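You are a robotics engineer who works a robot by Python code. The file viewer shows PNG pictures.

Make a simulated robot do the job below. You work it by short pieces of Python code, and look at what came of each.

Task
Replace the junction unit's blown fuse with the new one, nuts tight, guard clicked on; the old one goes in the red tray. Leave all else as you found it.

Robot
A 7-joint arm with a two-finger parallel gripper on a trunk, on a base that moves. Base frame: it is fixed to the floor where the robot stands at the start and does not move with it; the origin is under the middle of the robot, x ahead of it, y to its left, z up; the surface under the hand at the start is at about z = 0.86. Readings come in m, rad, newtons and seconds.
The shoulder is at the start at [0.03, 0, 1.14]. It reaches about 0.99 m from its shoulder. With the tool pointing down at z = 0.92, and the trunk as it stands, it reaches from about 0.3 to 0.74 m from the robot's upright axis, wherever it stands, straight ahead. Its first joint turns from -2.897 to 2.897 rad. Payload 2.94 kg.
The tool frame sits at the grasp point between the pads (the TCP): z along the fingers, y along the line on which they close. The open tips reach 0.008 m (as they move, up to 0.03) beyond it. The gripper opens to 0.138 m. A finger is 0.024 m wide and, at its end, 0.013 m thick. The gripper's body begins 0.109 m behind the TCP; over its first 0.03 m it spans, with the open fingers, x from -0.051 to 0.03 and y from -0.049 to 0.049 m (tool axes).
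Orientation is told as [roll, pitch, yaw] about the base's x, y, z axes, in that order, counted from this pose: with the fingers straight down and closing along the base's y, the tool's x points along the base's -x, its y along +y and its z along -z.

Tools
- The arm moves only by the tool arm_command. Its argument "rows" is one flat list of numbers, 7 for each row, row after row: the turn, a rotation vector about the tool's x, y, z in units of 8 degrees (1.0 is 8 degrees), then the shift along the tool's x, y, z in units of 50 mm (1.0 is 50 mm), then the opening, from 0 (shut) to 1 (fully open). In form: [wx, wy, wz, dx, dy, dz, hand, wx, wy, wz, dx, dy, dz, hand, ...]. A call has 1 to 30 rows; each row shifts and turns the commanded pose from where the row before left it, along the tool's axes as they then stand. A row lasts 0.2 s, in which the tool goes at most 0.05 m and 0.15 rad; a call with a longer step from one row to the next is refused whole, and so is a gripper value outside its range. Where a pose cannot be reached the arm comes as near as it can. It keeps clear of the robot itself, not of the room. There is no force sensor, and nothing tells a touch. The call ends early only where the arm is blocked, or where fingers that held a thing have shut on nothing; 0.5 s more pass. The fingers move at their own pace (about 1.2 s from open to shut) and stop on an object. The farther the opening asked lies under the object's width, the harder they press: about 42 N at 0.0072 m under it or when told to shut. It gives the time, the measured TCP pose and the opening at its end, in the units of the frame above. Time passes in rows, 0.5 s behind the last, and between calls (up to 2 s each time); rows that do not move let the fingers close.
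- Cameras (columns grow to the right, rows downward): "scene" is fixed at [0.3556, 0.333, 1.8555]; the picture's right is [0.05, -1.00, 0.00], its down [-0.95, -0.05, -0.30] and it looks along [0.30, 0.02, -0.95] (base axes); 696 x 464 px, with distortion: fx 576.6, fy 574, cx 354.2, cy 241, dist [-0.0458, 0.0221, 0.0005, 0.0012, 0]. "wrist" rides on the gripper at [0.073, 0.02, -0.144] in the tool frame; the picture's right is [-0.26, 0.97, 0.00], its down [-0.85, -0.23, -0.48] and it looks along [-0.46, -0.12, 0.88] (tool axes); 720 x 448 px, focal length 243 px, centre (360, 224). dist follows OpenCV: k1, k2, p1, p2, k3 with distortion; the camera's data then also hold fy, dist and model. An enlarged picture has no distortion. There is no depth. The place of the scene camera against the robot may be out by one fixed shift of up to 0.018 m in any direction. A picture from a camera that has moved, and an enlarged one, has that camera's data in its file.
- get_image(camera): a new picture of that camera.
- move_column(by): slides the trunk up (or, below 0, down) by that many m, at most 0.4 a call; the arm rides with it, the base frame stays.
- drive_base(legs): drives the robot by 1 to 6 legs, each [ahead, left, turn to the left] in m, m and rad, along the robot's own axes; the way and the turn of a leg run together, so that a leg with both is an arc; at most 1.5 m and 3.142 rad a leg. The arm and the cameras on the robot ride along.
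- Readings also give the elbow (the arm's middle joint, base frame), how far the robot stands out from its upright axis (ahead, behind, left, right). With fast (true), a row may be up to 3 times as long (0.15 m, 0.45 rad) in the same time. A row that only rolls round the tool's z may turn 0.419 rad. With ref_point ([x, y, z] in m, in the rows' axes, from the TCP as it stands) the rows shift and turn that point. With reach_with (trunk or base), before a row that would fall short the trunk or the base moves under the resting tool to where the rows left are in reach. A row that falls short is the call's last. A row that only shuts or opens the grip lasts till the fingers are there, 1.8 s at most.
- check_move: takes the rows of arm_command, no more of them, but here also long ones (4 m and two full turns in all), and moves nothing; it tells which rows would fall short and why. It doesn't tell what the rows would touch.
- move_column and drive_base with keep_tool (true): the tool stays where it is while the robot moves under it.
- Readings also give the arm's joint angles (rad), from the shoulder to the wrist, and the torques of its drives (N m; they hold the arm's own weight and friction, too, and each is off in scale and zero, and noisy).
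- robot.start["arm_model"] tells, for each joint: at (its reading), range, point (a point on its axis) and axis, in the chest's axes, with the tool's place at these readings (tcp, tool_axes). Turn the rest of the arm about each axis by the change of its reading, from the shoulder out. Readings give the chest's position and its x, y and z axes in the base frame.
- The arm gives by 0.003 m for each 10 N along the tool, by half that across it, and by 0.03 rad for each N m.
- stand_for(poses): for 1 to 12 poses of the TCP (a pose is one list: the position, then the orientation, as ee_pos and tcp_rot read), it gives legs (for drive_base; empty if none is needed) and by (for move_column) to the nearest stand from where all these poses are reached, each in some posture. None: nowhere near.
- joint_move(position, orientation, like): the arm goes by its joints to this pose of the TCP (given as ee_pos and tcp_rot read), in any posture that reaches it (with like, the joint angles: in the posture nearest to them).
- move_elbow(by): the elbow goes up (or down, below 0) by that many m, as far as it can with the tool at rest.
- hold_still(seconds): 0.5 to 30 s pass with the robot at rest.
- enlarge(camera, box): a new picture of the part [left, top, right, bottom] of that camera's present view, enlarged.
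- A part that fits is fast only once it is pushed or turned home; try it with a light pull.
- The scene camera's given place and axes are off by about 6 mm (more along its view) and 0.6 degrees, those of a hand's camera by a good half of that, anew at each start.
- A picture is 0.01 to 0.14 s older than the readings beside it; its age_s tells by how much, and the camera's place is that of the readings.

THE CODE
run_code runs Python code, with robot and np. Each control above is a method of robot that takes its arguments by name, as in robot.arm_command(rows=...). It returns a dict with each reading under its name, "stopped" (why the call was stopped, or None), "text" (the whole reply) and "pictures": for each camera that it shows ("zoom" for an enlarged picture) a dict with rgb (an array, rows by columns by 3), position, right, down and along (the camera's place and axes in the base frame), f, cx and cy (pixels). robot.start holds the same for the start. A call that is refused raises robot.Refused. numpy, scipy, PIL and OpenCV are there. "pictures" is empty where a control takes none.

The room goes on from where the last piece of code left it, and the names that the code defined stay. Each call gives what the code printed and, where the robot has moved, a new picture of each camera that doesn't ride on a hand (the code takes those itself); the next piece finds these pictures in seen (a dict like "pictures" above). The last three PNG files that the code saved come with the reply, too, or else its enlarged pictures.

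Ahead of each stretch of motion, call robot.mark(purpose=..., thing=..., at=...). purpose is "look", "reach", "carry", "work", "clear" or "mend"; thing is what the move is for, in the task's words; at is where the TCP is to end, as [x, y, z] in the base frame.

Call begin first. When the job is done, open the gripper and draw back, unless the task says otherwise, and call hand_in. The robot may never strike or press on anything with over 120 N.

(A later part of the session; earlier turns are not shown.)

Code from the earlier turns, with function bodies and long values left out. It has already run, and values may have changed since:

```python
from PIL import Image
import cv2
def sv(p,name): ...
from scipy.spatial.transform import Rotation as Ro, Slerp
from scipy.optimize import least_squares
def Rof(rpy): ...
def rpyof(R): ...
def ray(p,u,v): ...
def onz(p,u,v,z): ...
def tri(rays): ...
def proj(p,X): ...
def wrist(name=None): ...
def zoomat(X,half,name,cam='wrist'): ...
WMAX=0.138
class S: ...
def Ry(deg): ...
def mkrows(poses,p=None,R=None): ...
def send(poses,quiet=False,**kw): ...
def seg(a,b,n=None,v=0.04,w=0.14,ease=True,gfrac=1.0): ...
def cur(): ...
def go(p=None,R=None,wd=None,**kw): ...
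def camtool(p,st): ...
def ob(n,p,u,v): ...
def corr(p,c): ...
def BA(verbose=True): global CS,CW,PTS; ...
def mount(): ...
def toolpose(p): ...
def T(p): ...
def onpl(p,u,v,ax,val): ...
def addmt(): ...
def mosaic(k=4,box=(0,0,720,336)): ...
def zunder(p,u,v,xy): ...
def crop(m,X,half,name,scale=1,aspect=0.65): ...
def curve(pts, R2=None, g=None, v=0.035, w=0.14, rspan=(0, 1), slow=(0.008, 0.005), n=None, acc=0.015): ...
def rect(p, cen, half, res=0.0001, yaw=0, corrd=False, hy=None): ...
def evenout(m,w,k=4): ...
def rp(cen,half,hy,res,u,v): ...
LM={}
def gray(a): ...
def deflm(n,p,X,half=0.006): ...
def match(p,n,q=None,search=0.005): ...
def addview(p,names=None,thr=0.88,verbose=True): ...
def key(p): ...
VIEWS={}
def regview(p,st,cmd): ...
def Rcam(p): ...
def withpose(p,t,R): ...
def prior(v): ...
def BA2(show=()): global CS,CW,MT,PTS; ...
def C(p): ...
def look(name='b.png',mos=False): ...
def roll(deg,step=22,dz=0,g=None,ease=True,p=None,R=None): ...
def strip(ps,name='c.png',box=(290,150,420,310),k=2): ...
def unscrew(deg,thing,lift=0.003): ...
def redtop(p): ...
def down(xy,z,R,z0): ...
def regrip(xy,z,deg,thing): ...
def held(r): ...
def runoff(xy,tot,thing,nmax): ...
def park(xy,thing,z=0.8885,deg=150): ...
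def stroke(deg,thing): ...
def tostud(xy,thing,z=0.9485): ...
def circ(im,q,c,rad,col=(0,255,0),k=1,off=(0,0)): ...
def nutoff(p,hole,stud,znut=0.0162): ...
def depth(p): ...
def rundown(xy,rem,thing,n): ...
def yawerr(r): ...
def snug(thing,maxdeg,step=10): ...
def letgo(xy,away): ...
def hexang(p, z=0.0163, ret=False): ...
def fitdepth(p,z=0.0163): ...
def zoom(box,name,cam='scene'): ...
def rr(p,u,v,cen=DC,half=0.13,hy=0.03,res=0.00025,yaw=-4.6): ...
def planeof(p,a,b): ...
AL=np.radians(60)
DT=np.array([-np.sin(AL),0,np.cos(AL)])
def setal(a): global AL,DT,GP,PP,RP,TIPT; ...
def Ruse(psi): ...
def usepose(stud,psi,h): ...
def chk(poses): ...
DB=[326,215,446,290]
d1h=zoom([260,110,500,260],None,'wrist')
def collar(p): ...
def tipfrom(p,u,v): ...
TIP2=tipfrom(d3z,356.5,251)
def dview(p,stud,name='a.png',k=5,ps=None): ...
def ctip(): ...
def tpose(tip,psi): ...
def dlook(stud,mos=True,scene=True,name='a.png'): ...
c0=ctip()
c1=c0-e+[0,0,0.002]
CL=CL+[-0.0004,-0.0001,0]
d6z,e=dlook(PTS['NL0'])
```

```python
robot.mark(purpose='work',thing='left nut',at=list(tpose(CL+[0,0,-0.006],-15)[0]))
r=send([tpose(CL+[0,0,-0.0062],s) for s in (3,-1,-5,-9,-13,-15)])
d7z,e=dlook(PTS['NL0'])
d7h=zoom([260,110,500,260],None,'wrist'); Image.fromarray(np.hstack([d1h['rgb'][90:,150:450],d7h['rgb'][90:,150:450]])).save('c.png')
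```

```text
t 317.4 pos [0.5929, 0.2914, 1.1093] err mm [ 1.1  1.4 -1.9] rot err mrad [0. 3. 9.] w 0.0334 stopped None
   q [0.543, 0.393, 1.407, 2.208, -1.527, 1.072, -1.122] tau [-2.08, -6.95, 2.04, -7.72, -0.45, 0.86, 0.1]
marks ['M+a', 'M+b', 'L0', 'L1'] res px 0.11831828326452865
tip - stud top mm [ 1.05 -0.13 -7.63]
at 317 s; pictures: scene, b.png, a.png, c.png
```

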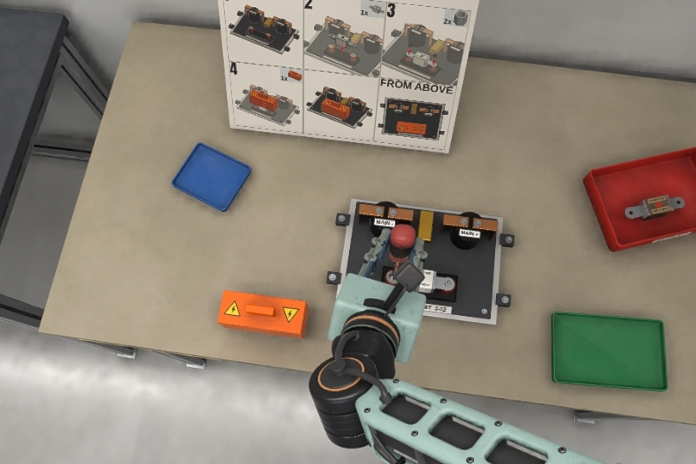

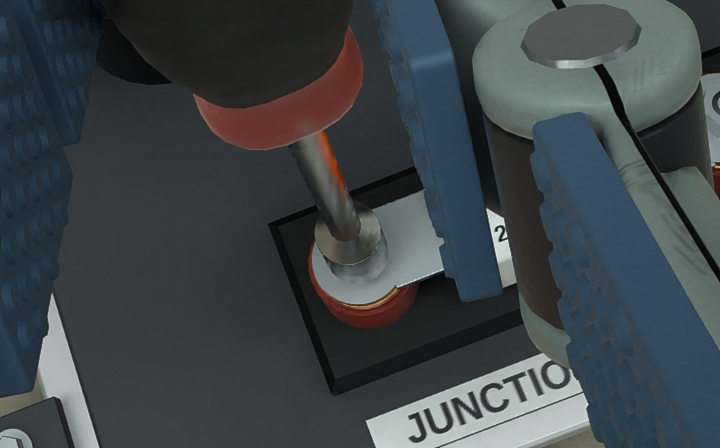

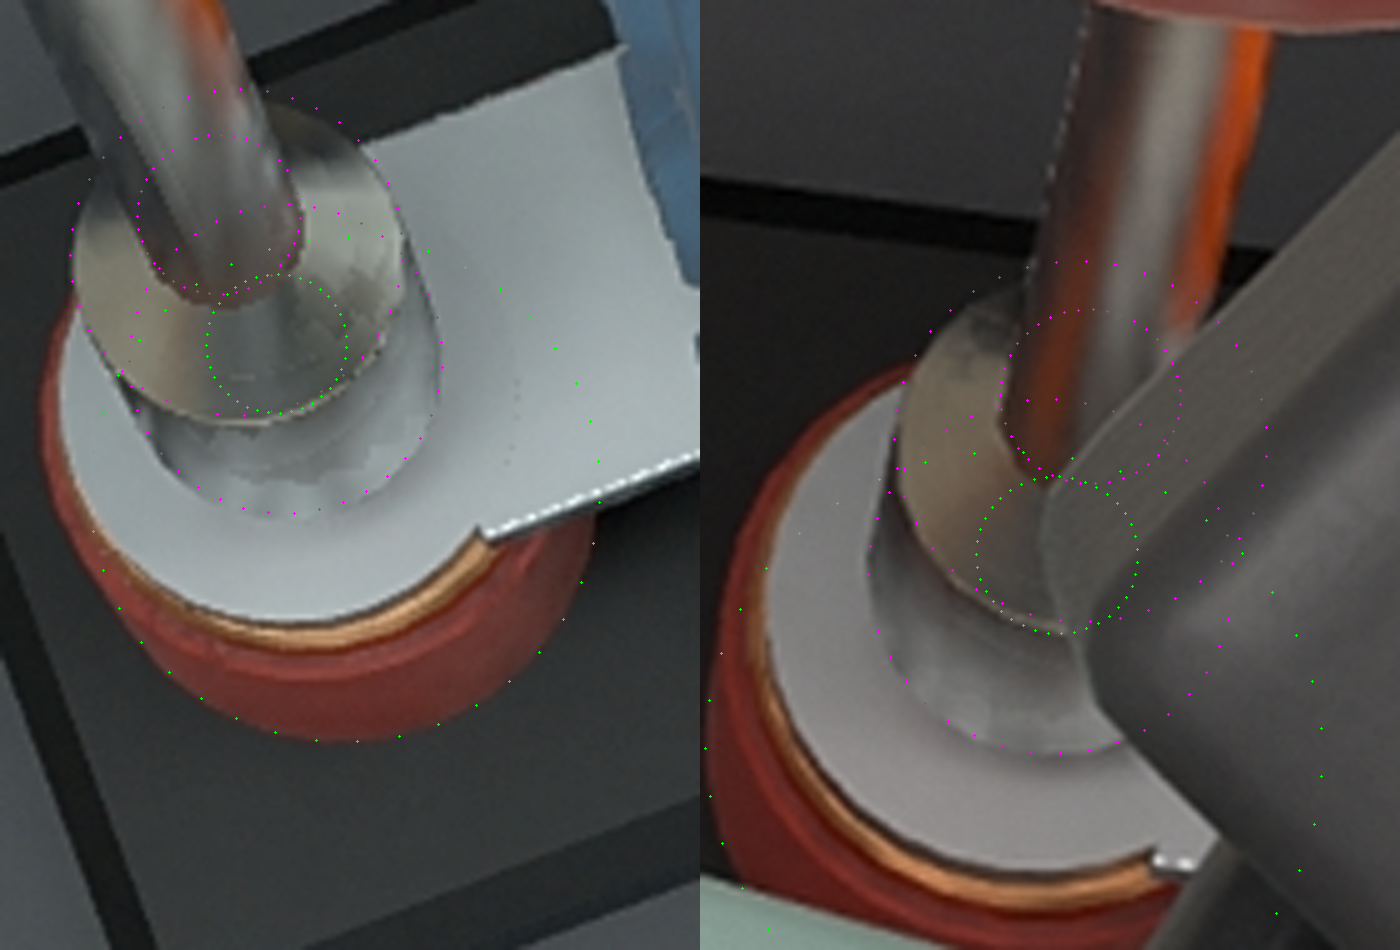

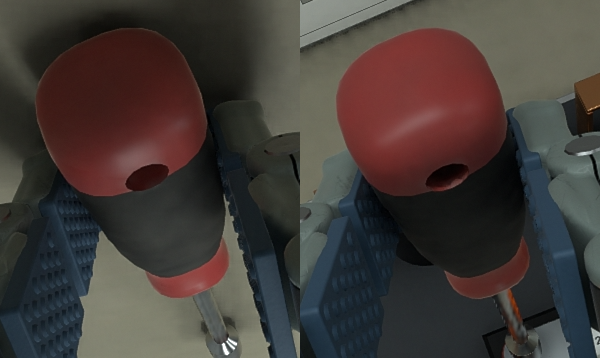

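```python
def hole(name=None):
    p=zoom([330,180,390,217],name,'wrist'); return p
def dstep(c,stud,a,b,z,n=5):
    r=send([tpose(c+[0,0,z],s) for s in np.linspace(a,b,n+1)[1:]])
    print('driver torque',round((r['joint torques'][6]+0.06)/np.cos(AL),2),'yaw lag mrad',round(yawerr(r)*1000))
    p,e=dlook(stud); h=zoom([260,110,500,260],None,'wrist'); HH.append(h)
    Image.fromarray(np.hstack([x['rgb'][90:,170:410] for x in [d1h]+HH[-4:]])).save('c.png'); return r,e
HH=[d7h]
r,e=dstep(CL,PTS['NL0'],-15,-35,-0.0072)
```

```text
t 318.7 pos [0.5942, 0.2954, 1.1107] err mm [ 0.  -0.3  0.5] rot err mrad [ 0.  3. 17.] w 0.0334 stopped None
   q [0.173, 0.529, 1.175, 1.986, -1.408, 1.428, -0.962] tau [-2.34, -10.21, 2.59, -7.28, -0.28, 0.92, 0.38]
driver torque 0.68 yaw lag mrad 17
marks ['M+a', 'M+b', 'L0'] res px 0.23922258333539048
tip - stud top mm [ 0.95 -0.54 -7.48]
at 319 s; pictures: scene, b.png, a.png, c.png
```

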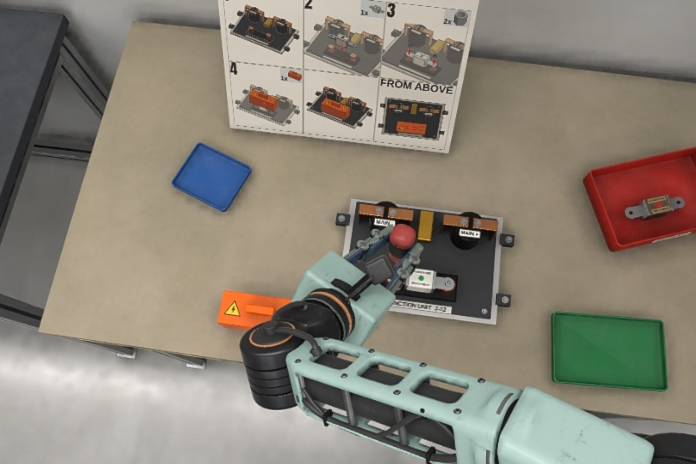

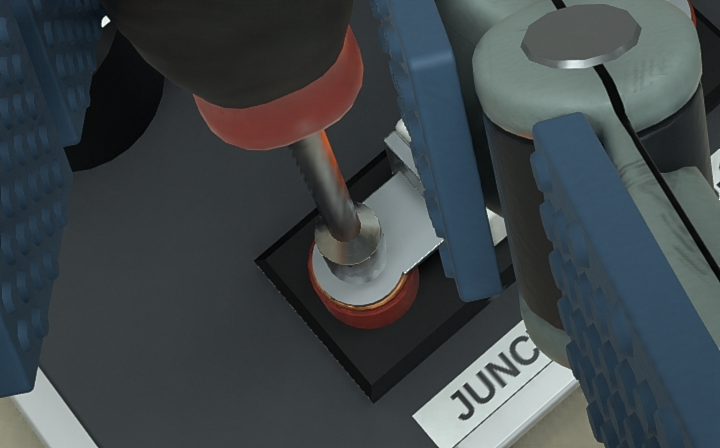

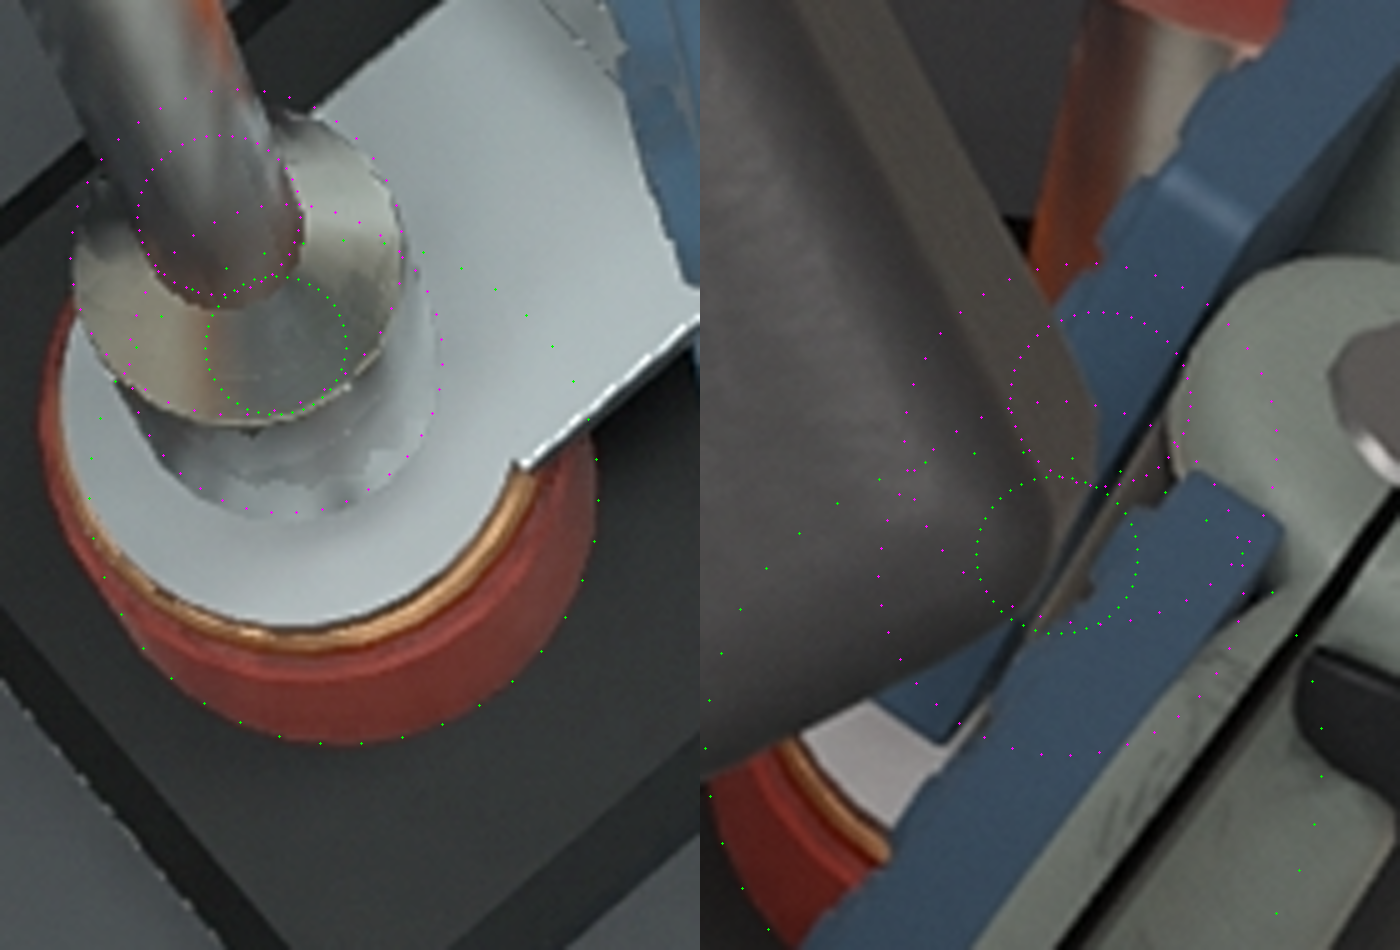

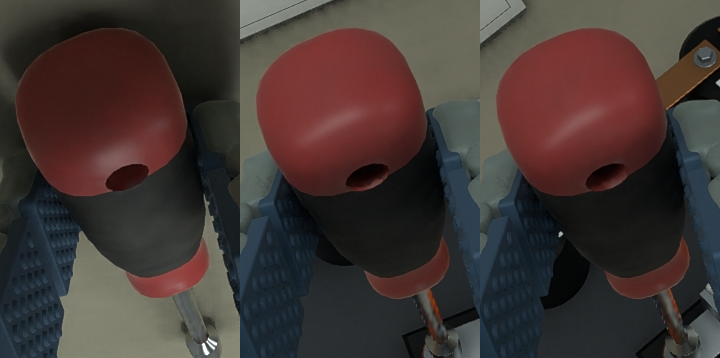

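```python
r,e=dstep(CL,PTS['NL0'],-35,-55,-0.0072)
```

```text
t 320.0 pos [0.5982, 0.2999, 1.1095] err mm [-0.1 -0.4 -0.7] rot err mrad [-0.  3. 30.] w 0.0334 stopped None
   q [-0.042, 0.684, 1.037, 1.707, -1.316, 1.712, -0.831] tau [-1.93, -12.57, 3.12, -7.65, -0.45, 1.16, 0.71]
driver torque 1.2 yaw lag mrad 30
marks ['M+b', 'L0'] res px 0.23790501171959022
tip - stud top mm [ 0.51 -0.84 -7.57]
at 320 s; pictures: scene, b.png, a.png, c.png
```

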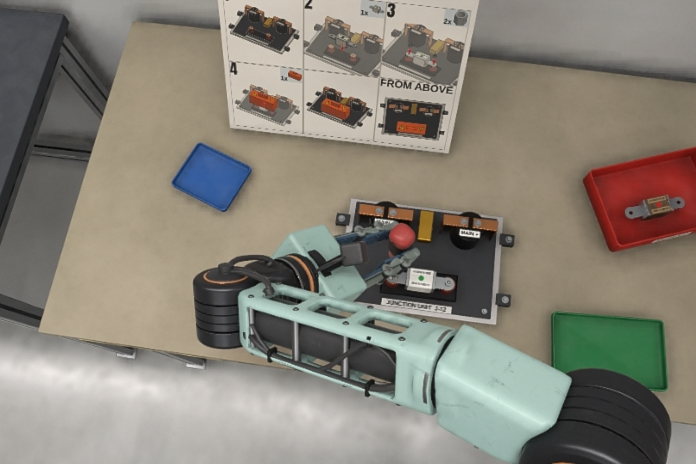

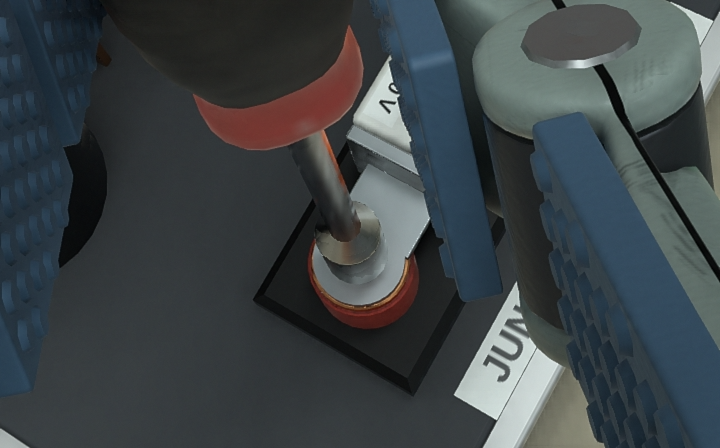

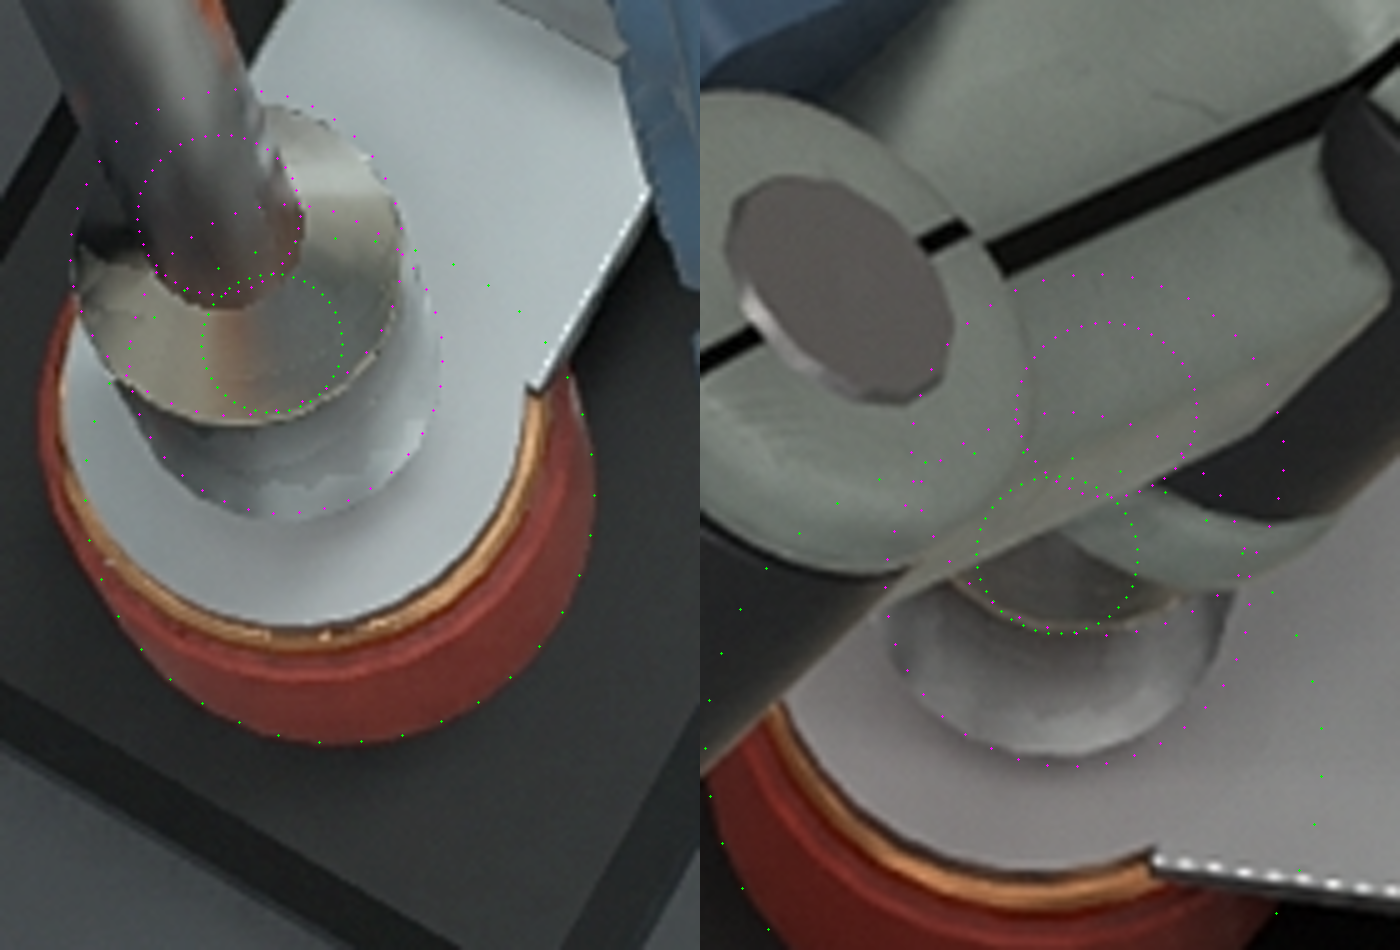

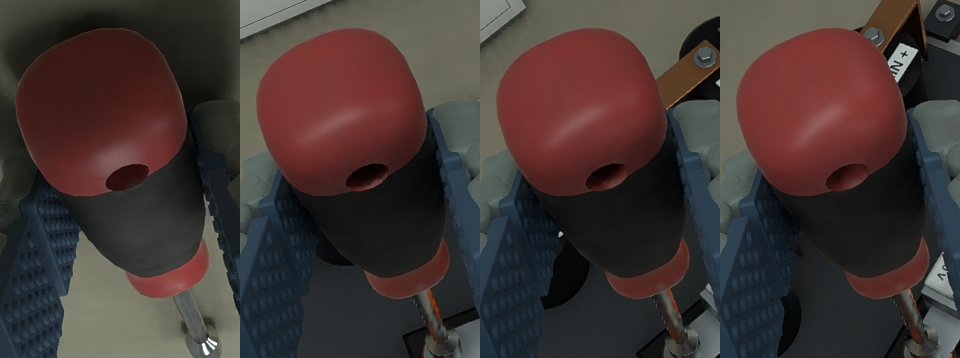

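```python
r,e=dstep(CL,PTS['NL0'],-55,-67,-0.0072,n=3)
```

```text
t 321.0 pos [0.602, 0.3019, 1.1094] err mm [ 0.5 -0.3 -0.8] rot err mrad [-2.  3. 30.] w 0.0334 stopped None
   q [-0.18, 0.73, 0.878, 1.52, -1.21, 1.798, -0.778] tau [-2.31, -14.16, 3.03, -7.12, -0.48, 1.13, 0.9]
driver torque 1.49 yaw lag mrad 30
marks [] res px None
tip - stud top mm [ 1.15 -0.33 -7.16]
at 321 s; pictures: scene, b.png, a.png, c.png
```

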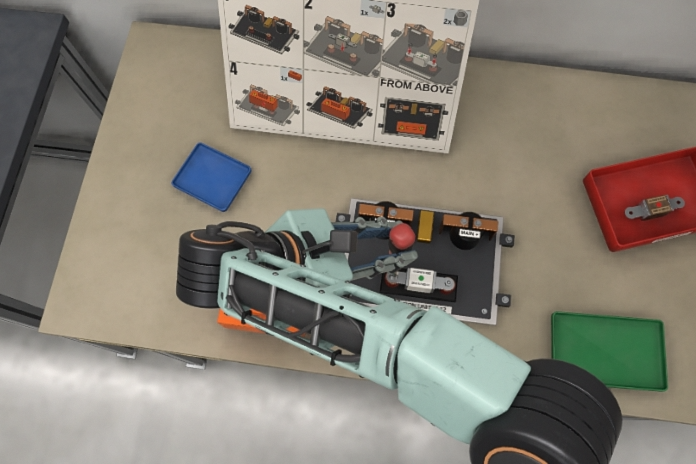

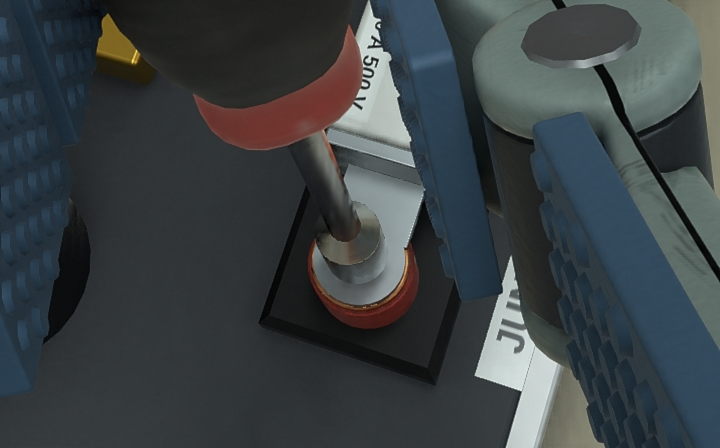

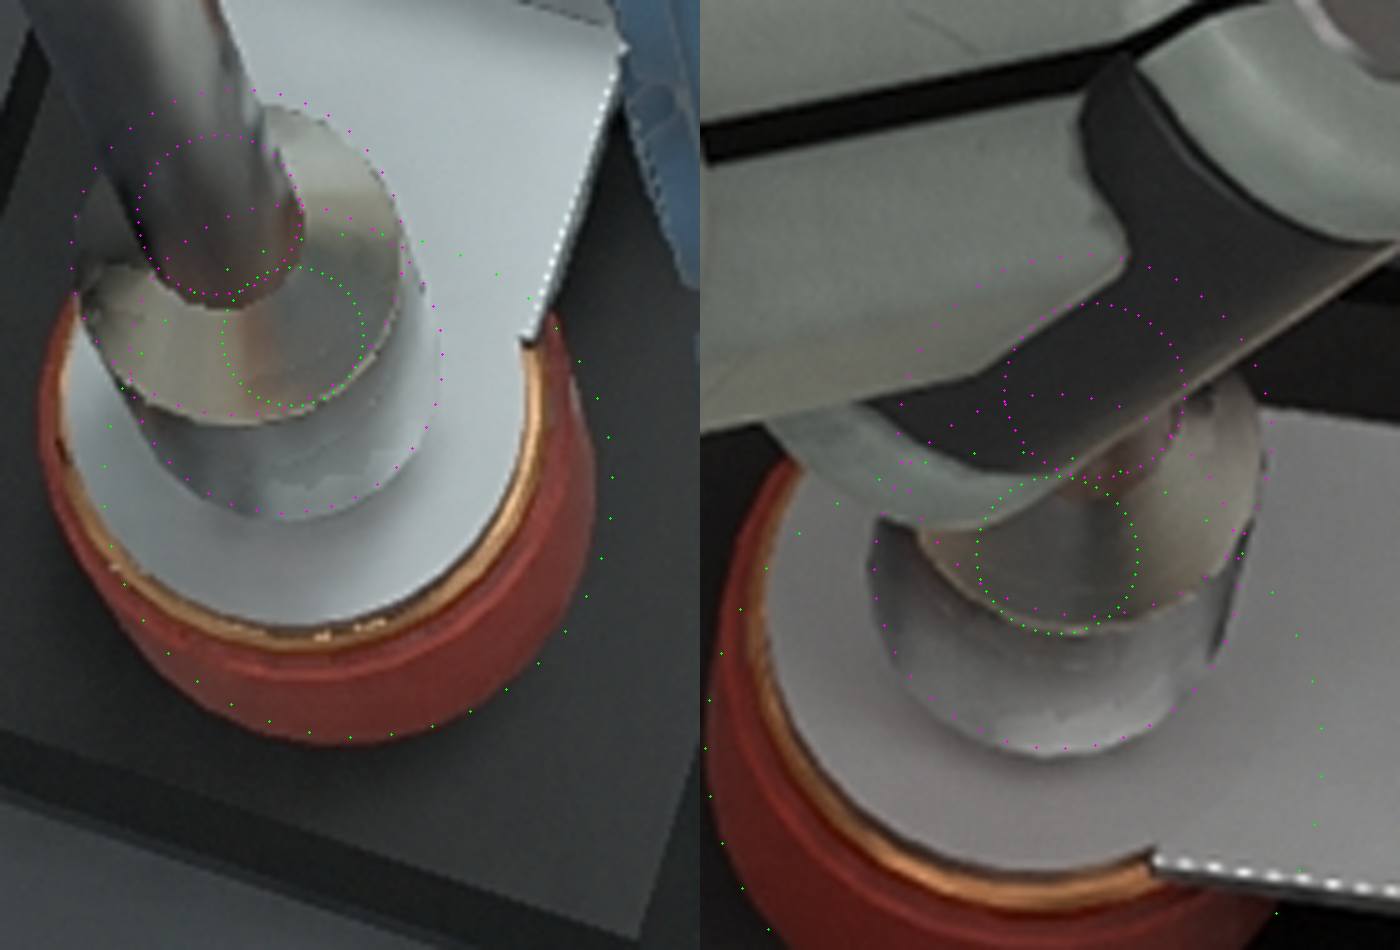

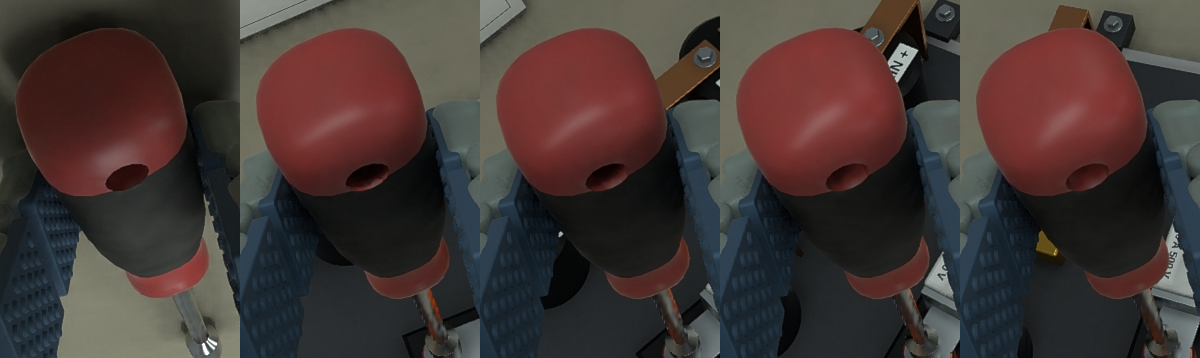

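```python
AM=robot.start['arm_model']
def fk(q):
    R=np.eye(3); t=np.zeros(3); ax=[];pt=[];Rs=[]
    for i in range(7):
        a=R@np.array(AM['axis'][i]); p=R@np.array(AM['point'][i])+t; ax.append(a); pt.append(p)
        Q=Ro.from_rotvec(a*(q[i]-AM['at'][i])).as_matrix(); R=Q@R; t=Q@(t-p)+p; Rs.append(R)
    return np.array(ax),np.array(pt),Rs,R@np.array(AM['tcp'])+t,R@np.array(AM['tool_axes']).T
def reg(q):
    ax,pt,Rs,tcp,Rt=fk(q); Y=np.zeros((7,35)); up=np.array([0,0,9.81])
    for k in range(7):
        for j in range(k+1):
            Y[j,4*k]=ax[j]@np.cross(pt[k]-pt[j],up)
            for c in range(3): Y[j,4*k+1+c]=0.1*ax[j]@np.cross(Rs[k][:,c],up)
    Y[:,28:]=np.eye(7); return Y
SIG=np.array([0.3,0.45,0.4,0.4,0.07,0.07,0.04])
def drv(q):
    ax,pt,Rs,tcp,Rt=fk(q); c=tcp+Rt@(GP+DT*0.04); return np.array([ax[j]@np.cross(c-pt[j],[0,0,9.81]) for j in range(7)])
A=[];b=[]
for p_,R_,g_,r_ in S.log:
    wd=abs(r_['width']-0.0334)<0.0003
    free=(g_>0.05) or (wd and 308<r_['clock']<314.5) or r_['clock'] in (9.0,156.9,170.3,171.1,179.5,248.1,81.0,148.3)
    if free: A.append(np.c_[reg(r_['joint angles']),drv(r_['joint angles'])*wd]/SIG[:,None]); b.append(np.array(r_['joint torques'])/SIG)
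A=np.vstack(A);b=np.concatenate(b); TH=np.linalg.solve(A.T@A+0.05*np.eye(36),A.T@b)
print(len(b)//7,'res',((A@TH-b).reshape(-1,7)*SIG).std(0),'driver kg',TH[-1])
def wrench(r_):
    q=r_['joint angles']; ax,pt,Rs,tcp,Rt=fk(q); res=np.array(r_['joint torques'])-np.c_[reg(q),drv(q)]@TH; tip=tcp+Rt@TIP2
    J=np.array([np.r_[np.cross(ax[j],tip-pt[j]),-ax[j][2]] for j in range(7)])/SIG[:,None]
    x=np.linalg.lstsq(J,res/SIG,rcond=None)[0]; return x.round(2),np.sqrt(np.diag(np.linalg.inv(J.T@J))).round(2),round(float(np.linalg.norm(J@x-res/SIG)),1)
for l in S.log[-8:]: print(l[3]['clock'],wrench(l[3]))
```

```text
27 res [0.3287 0.5408 0.4574 0.2536 0.0515 0.0539 0.0567] driver kg 0.1162888900712783
312.8 (array([-0.07, -0.12, -0.2 ,  0.01]), array([0.91, 0.22, 1.39, 0.05]), 2.7)
314.1 (array([ 2.24,  0.59, -2.95,  0.08]), array([0.94, 0.2 , 1.45, 0.05]), 4.0)
315.1 (array([ 1.38,  0.1 , -3.04,  0.04]), array([0.95, 0.2 , 1.47, 0.05]), 1.2)
315.6 (array([  3.4 ,   0.14, -12.88,  -0.02]), array([0.96, 0.2 , 1.47, 0.05]), 2.0)
317.4 (array([ 1.08, -0.8 , -3.04,  0.39]), array([0.59, 0.18, 0.95, 0.05]), 2.4)
318.7 (array([ 0.61, -0.36, -2.56,  0.69]), array([0.38, 0.24, 0.7 , 0.05]), 3.0)
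320.0 (array([ 1.19, -0.49, -2.24,  1.06]), array([0.26, 0.29, 0.6 , 0.05]), 2.6)
321.0 (array([ 1.22, -0.12, -1.78,  1.24]), array([0.2 , 0.31, 0.57, 0.05]), 4.9)
at 321 s; pictures: none, as the robot has not moved
```

```python
print(chk([tpose(CL+[0,0,-0.0072],s) for s in (-78,-89)]))
r,e=dstep(CL,PTS['NL0'],-67,-88,-0.0072,n=5); print(wrench(r))
```

```text
every row is in reach
t 322.3 pos [0.607, 0.3019, 1.1095] err mm [-0.7 -2.  -0.7] rot err mrad [-4. -1. 15.] w 0.0342 stopped None
   q [-0.456, 0.817, 0.426, 1.143, -0.913, 1.904, -0.754] tau [-3.65, -16.51, 1.21, -8.24, -0.2, 0.74, 0.67]
driver torque 1.14 yaw lag mrad 15
marks [] res px None
tip - stud top mm [ 0.93 -2.38 -7.93]
(array([ 0.65,  1.  , -1.32,  0.96]), array([0.14, 0.34, 0.55, 0.05]), 5.8)
at 322 s; pictures: scene, b.png, a.png, c.png
```

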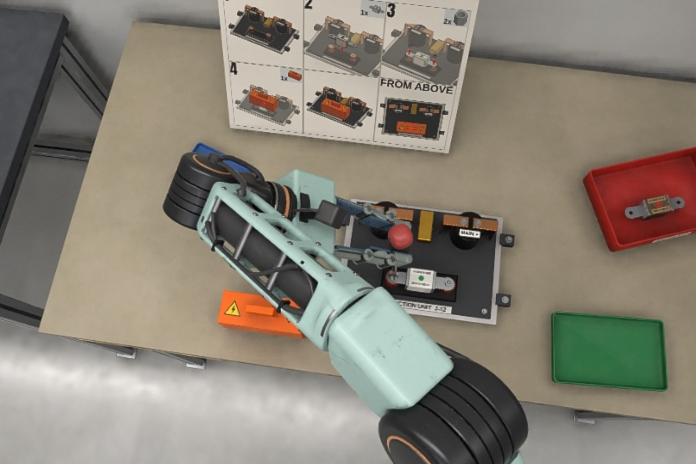

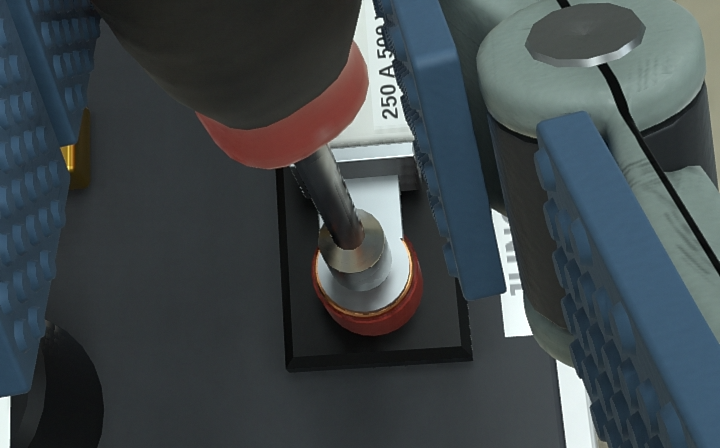

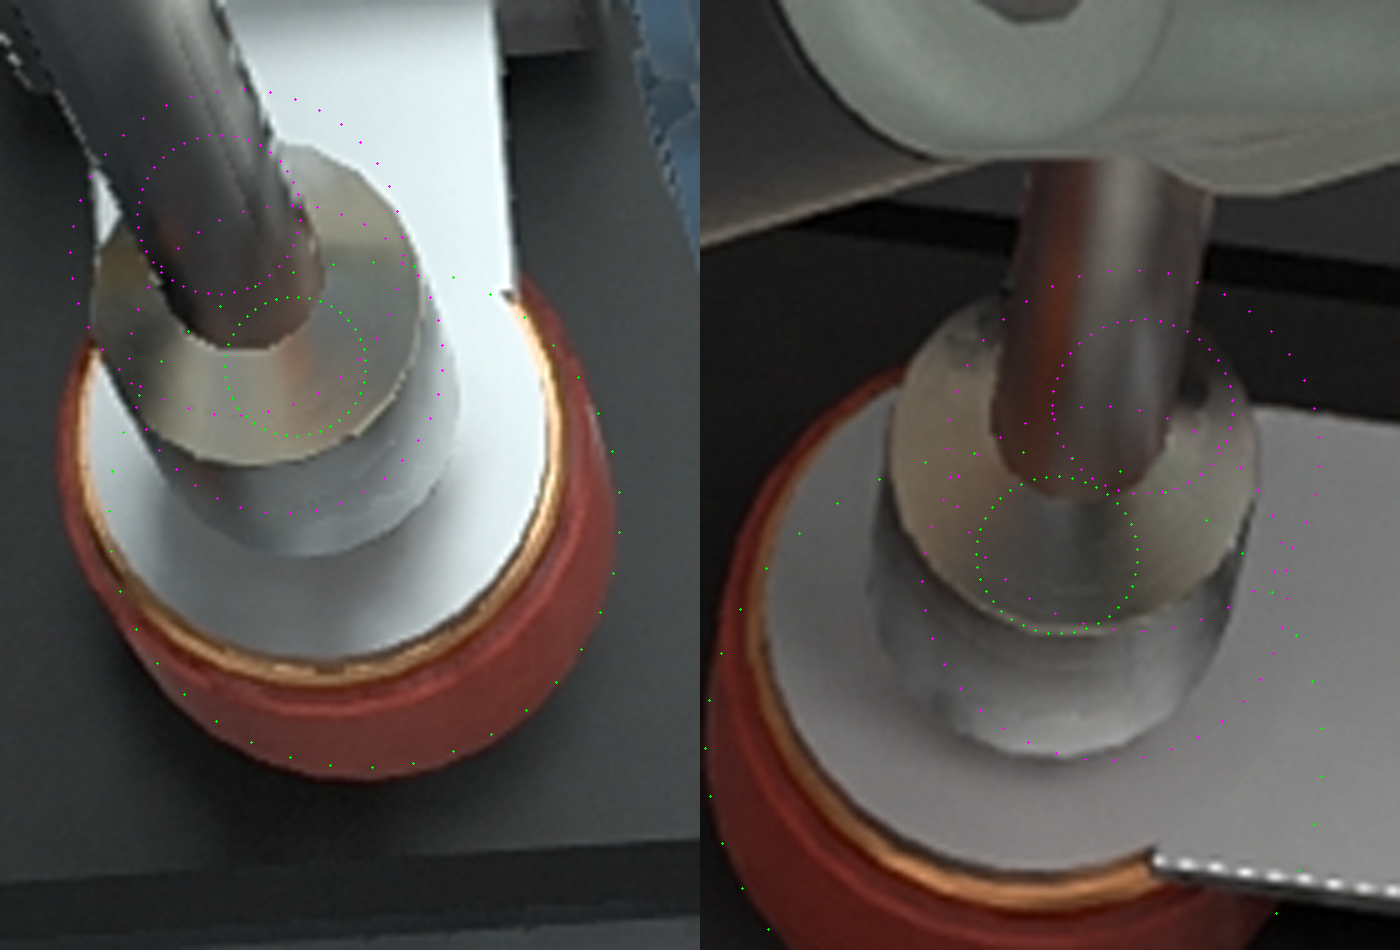

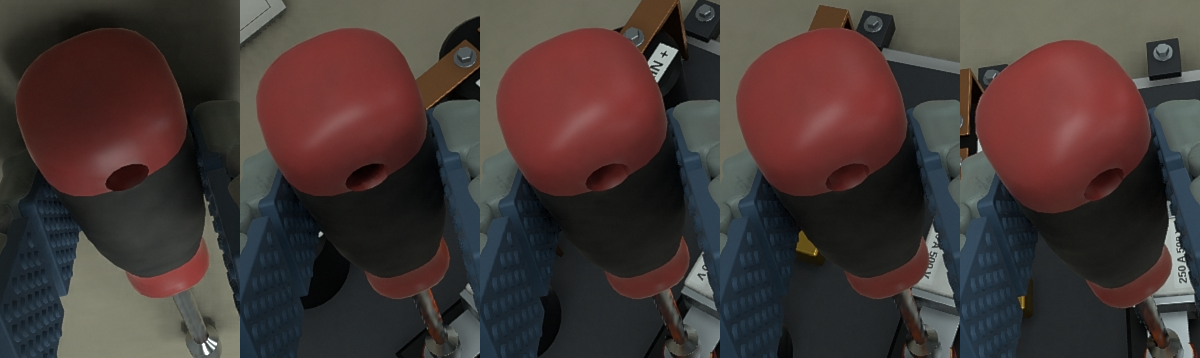

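```python
def handleview(p,s=-0.027,half=0.022,res=0.0001):
    q=T(p); c=GP+DT*s; e1=np.array([0,1.,0]); e2=np.cross(DT,e1); n=int(2*half/res); a=(np.arange(n)-n/2)*res; U,V=np.meshgrid(a,a)
    X=c+U.reshape(-1,1)*e1+V.reshape(-1,1)*e2; uv=proj(q,X).reshape(n,n,2).astype(np.float32)
    return cv2.remap(p['rgb'],uv[...,0],uv[...,1],cv2.INTER_CUBIC)
def handleang(p):
    im=handleview(p,half=0.028).astype(float); m=((im[...,0]>1.45*im[...,1])&(im[...,0]>1.45*im[...,2])&(np.abs(im[...,1]-im[...,2])<0.25*im[...,1]+6)).astype(np.uint8)
    m=cv2.morphologyEx(m,cv2.MORPH_OPEN,np.ones((9,9),np.uint8)); cs_,_=cv2.findContours(m,cv2.RETR_EXTERNAL,cv2.CHAIN_APPROX_NONE); c=cv2.convexHull(max(cs_,key=cv2.contourArea))
    M=np.zeros_like(m); cv2.fillPoly(M,[c],1); y,x=np.nonzero(M); z=(x-x.mean())-1j*(y-y.mean())
    return round(np.degrees(np.angle(-np.sum(z**4)))/4,1),round((x.mean()-280)*0.1,2),round((y.mean()-280)*0.1,2)
print([handleang(p) for p in [d1h]+HH])
Image.fromarray(np.hstack([handleview(p,half=0.026) for p in (HH[-2],HH[-1])])).save('a.png')
```

```text
[(np.float64(8.6), np.float64(-0.7), np.float64(-5.97)), (np.float64(9.6), np.float64(-0.64), np.float64(-5.98)), (np.float64(9.5), np.float64(-0.58), np.float64(-6.01)), (np.float64(8.3), np.float64(-0.53), np.float64(-6.08)), (np.float64(11.4), np.float64(-0.54), np.float64(-6.13)), (np.float64(14.5), np.float64(-1.13), np.float64(-3.03))]
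at 322 s; pictures: a.png
```

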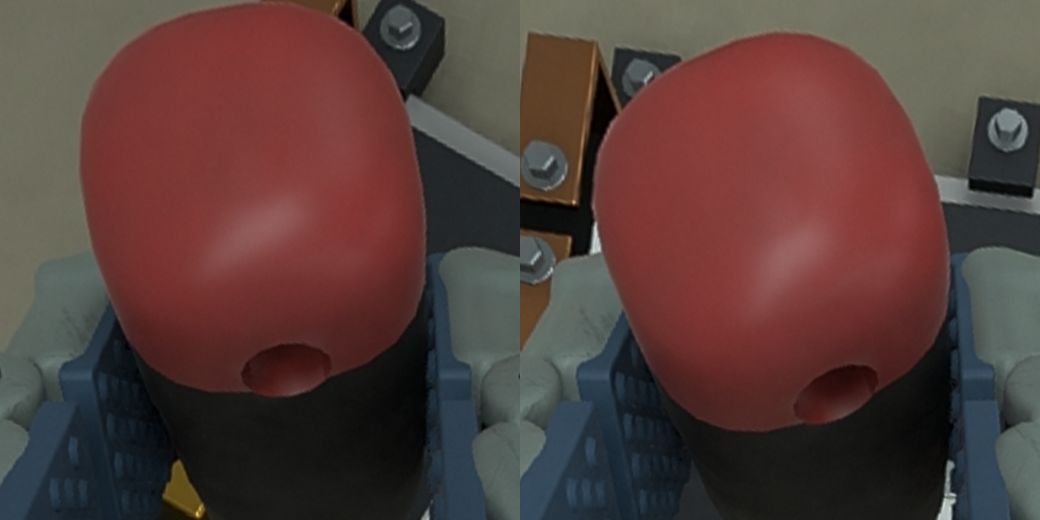

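```python
d10z=zoom(DB,None,'wrist'); TIP2=tipfrom(d10z,360.1,259.4); print(TIP2)
CL2=ctip()+[0,0,0.0072]; print(CL,CL2)
robot.mark(purpose='mend',thing='nut driver',at=list(tpose(CL2+[0,0,-0.0072],-75)[0]))
g=0.0318/WMAX
def tg_(s,g,z=-0.0072): p,R,_=tpose(CL2+[0,0,z],s); return (p,R,g)
r=send([tg_(-87,0),tg_(-87,g),tg_(-83,g),tg_(-79,g),tg_(-75,g),tg_(-75,g),tg_(-75,0)]); print(wrench(r))
d11z,e=dlook(PTS['NL0'],mos=False); HH.append(zoom([260,110,500,260],None,'wrist'))
Image.fromarray(np.hstack([handleview(p,half=0.026) for p in (HH[-3],HH[-1])])).save('c.png')
```

```text
[-0.1441 -0.0004  0.1412]
[0.6092 0.2863 0.9162] [0.6087 0.2884 0.9162]
t 324.3 pos [0.602, 0.3011, 1.1097] err mm [-2.2 -2.2 -0.5] rot err mrad [-2. -5. -2.] w 0.0342 stopped None
   q [-0.436, 0.702, 0.464, 1.365, -0.976, 1.751, -0.801] tau [-4.06, -15.47, 1.77, -7.97, -0.54, 0.61, -0.38]
(array([-0.55,  0.  , -1.03, -0.37]), array([0.17, 0.32, 0.55, 0.05]), 3.4)
tip - stud top mm [-0.22 -0.38 -7.7 ]
at 324 s; pictures: scene, b.png, a.png, c.png
```

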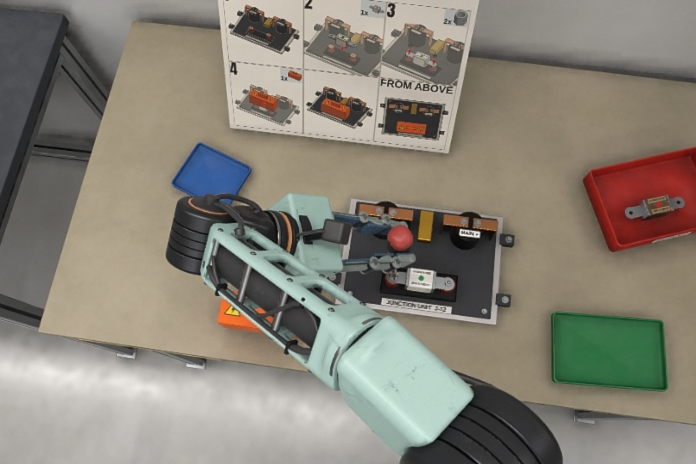

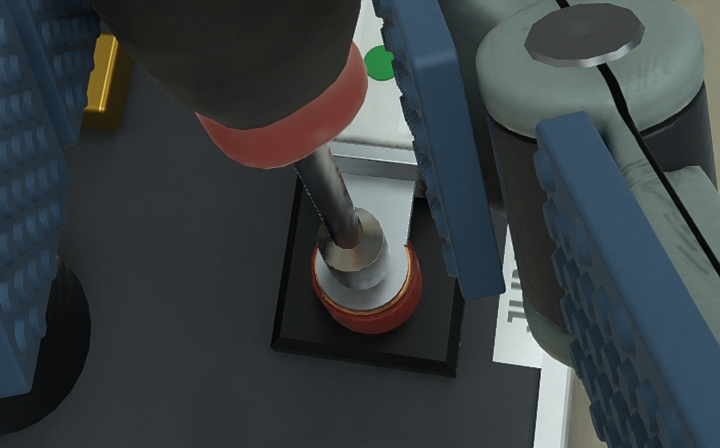

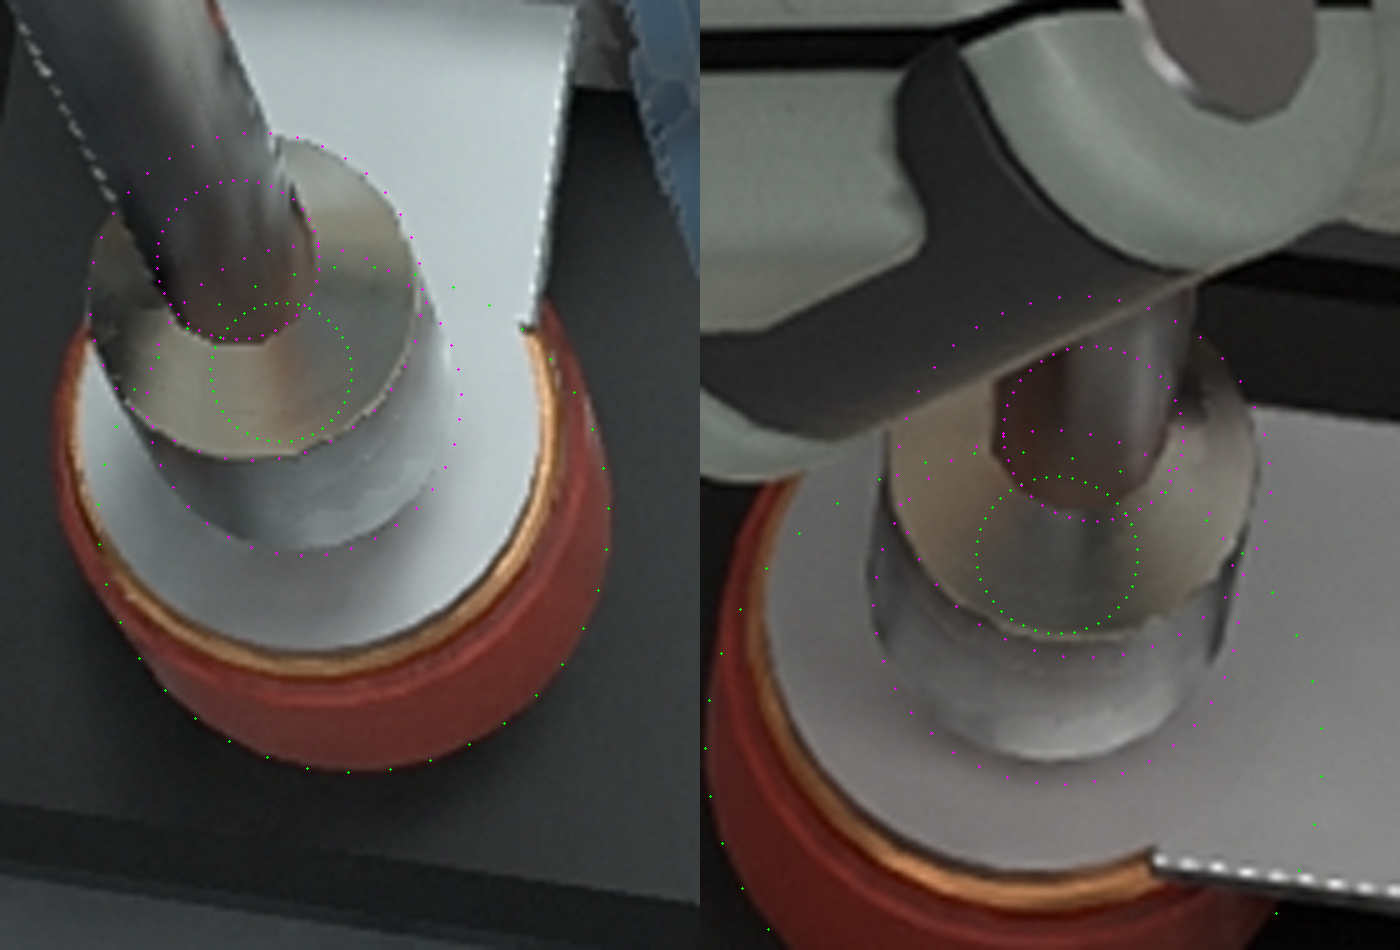

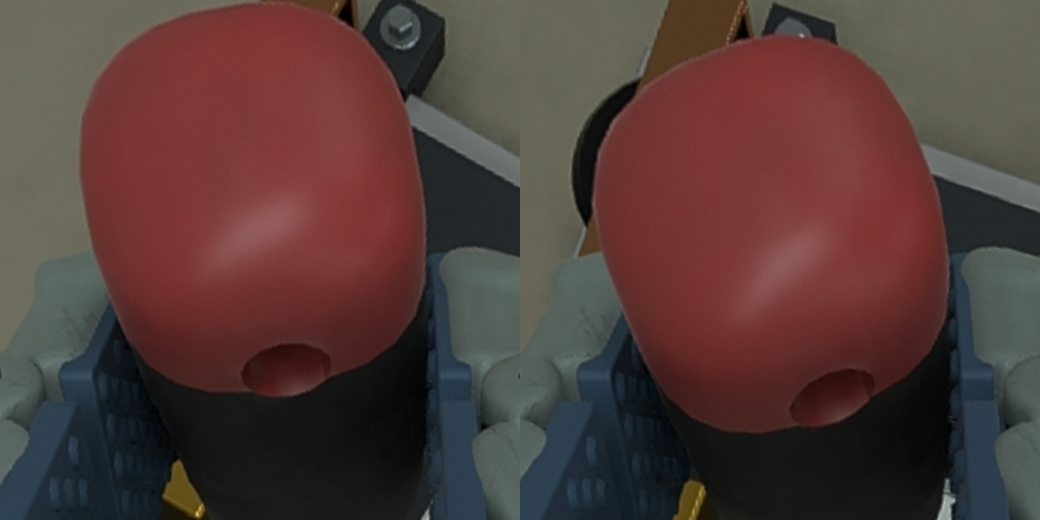

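```python
g=0.0328/WMAX
CL2=CL2+[-0.0004,-0.0012,0]
r=send([tg_(-75,g),tg_(-72,g),tg_(-68.5,g),tg_(-65,g),tg_(-65,g),tg_(-65,0)]); print(wrench(r))
d12z,e=dlook(PTS['NL0'],mos=False); HH.append(zoom([260,110,500,260],None,'wrist'))
Image.fromarray(np.hstack([handleview(p,half=0.026) for p in (HH[0],HH[-1])])).save('c.png')
```

```text
t 326.2 pos [0.5997, 0.2999, 1.1086] err mm [-1.6 -1.2 -1.6] rot err mrad [ 4. -1. -0.] w 0.0339 stopped None
   q [-0.407, 0.604, 0.497, 1.536, -1.026, 1.616, -0.855] tau [-3.19, -14.41, 1.4, -7.73, -0.72, 0.74, -0.04]
(array([ 0.25, -0.49, -1.46,  0.03]), array([0.2 , 0.3 , 0.57, 0.05]), 2.9)
tip - stud top mm [-1.6   0.29 -8.72]
at 326 s; pictures: scene, b.png, a.png, c.png
```

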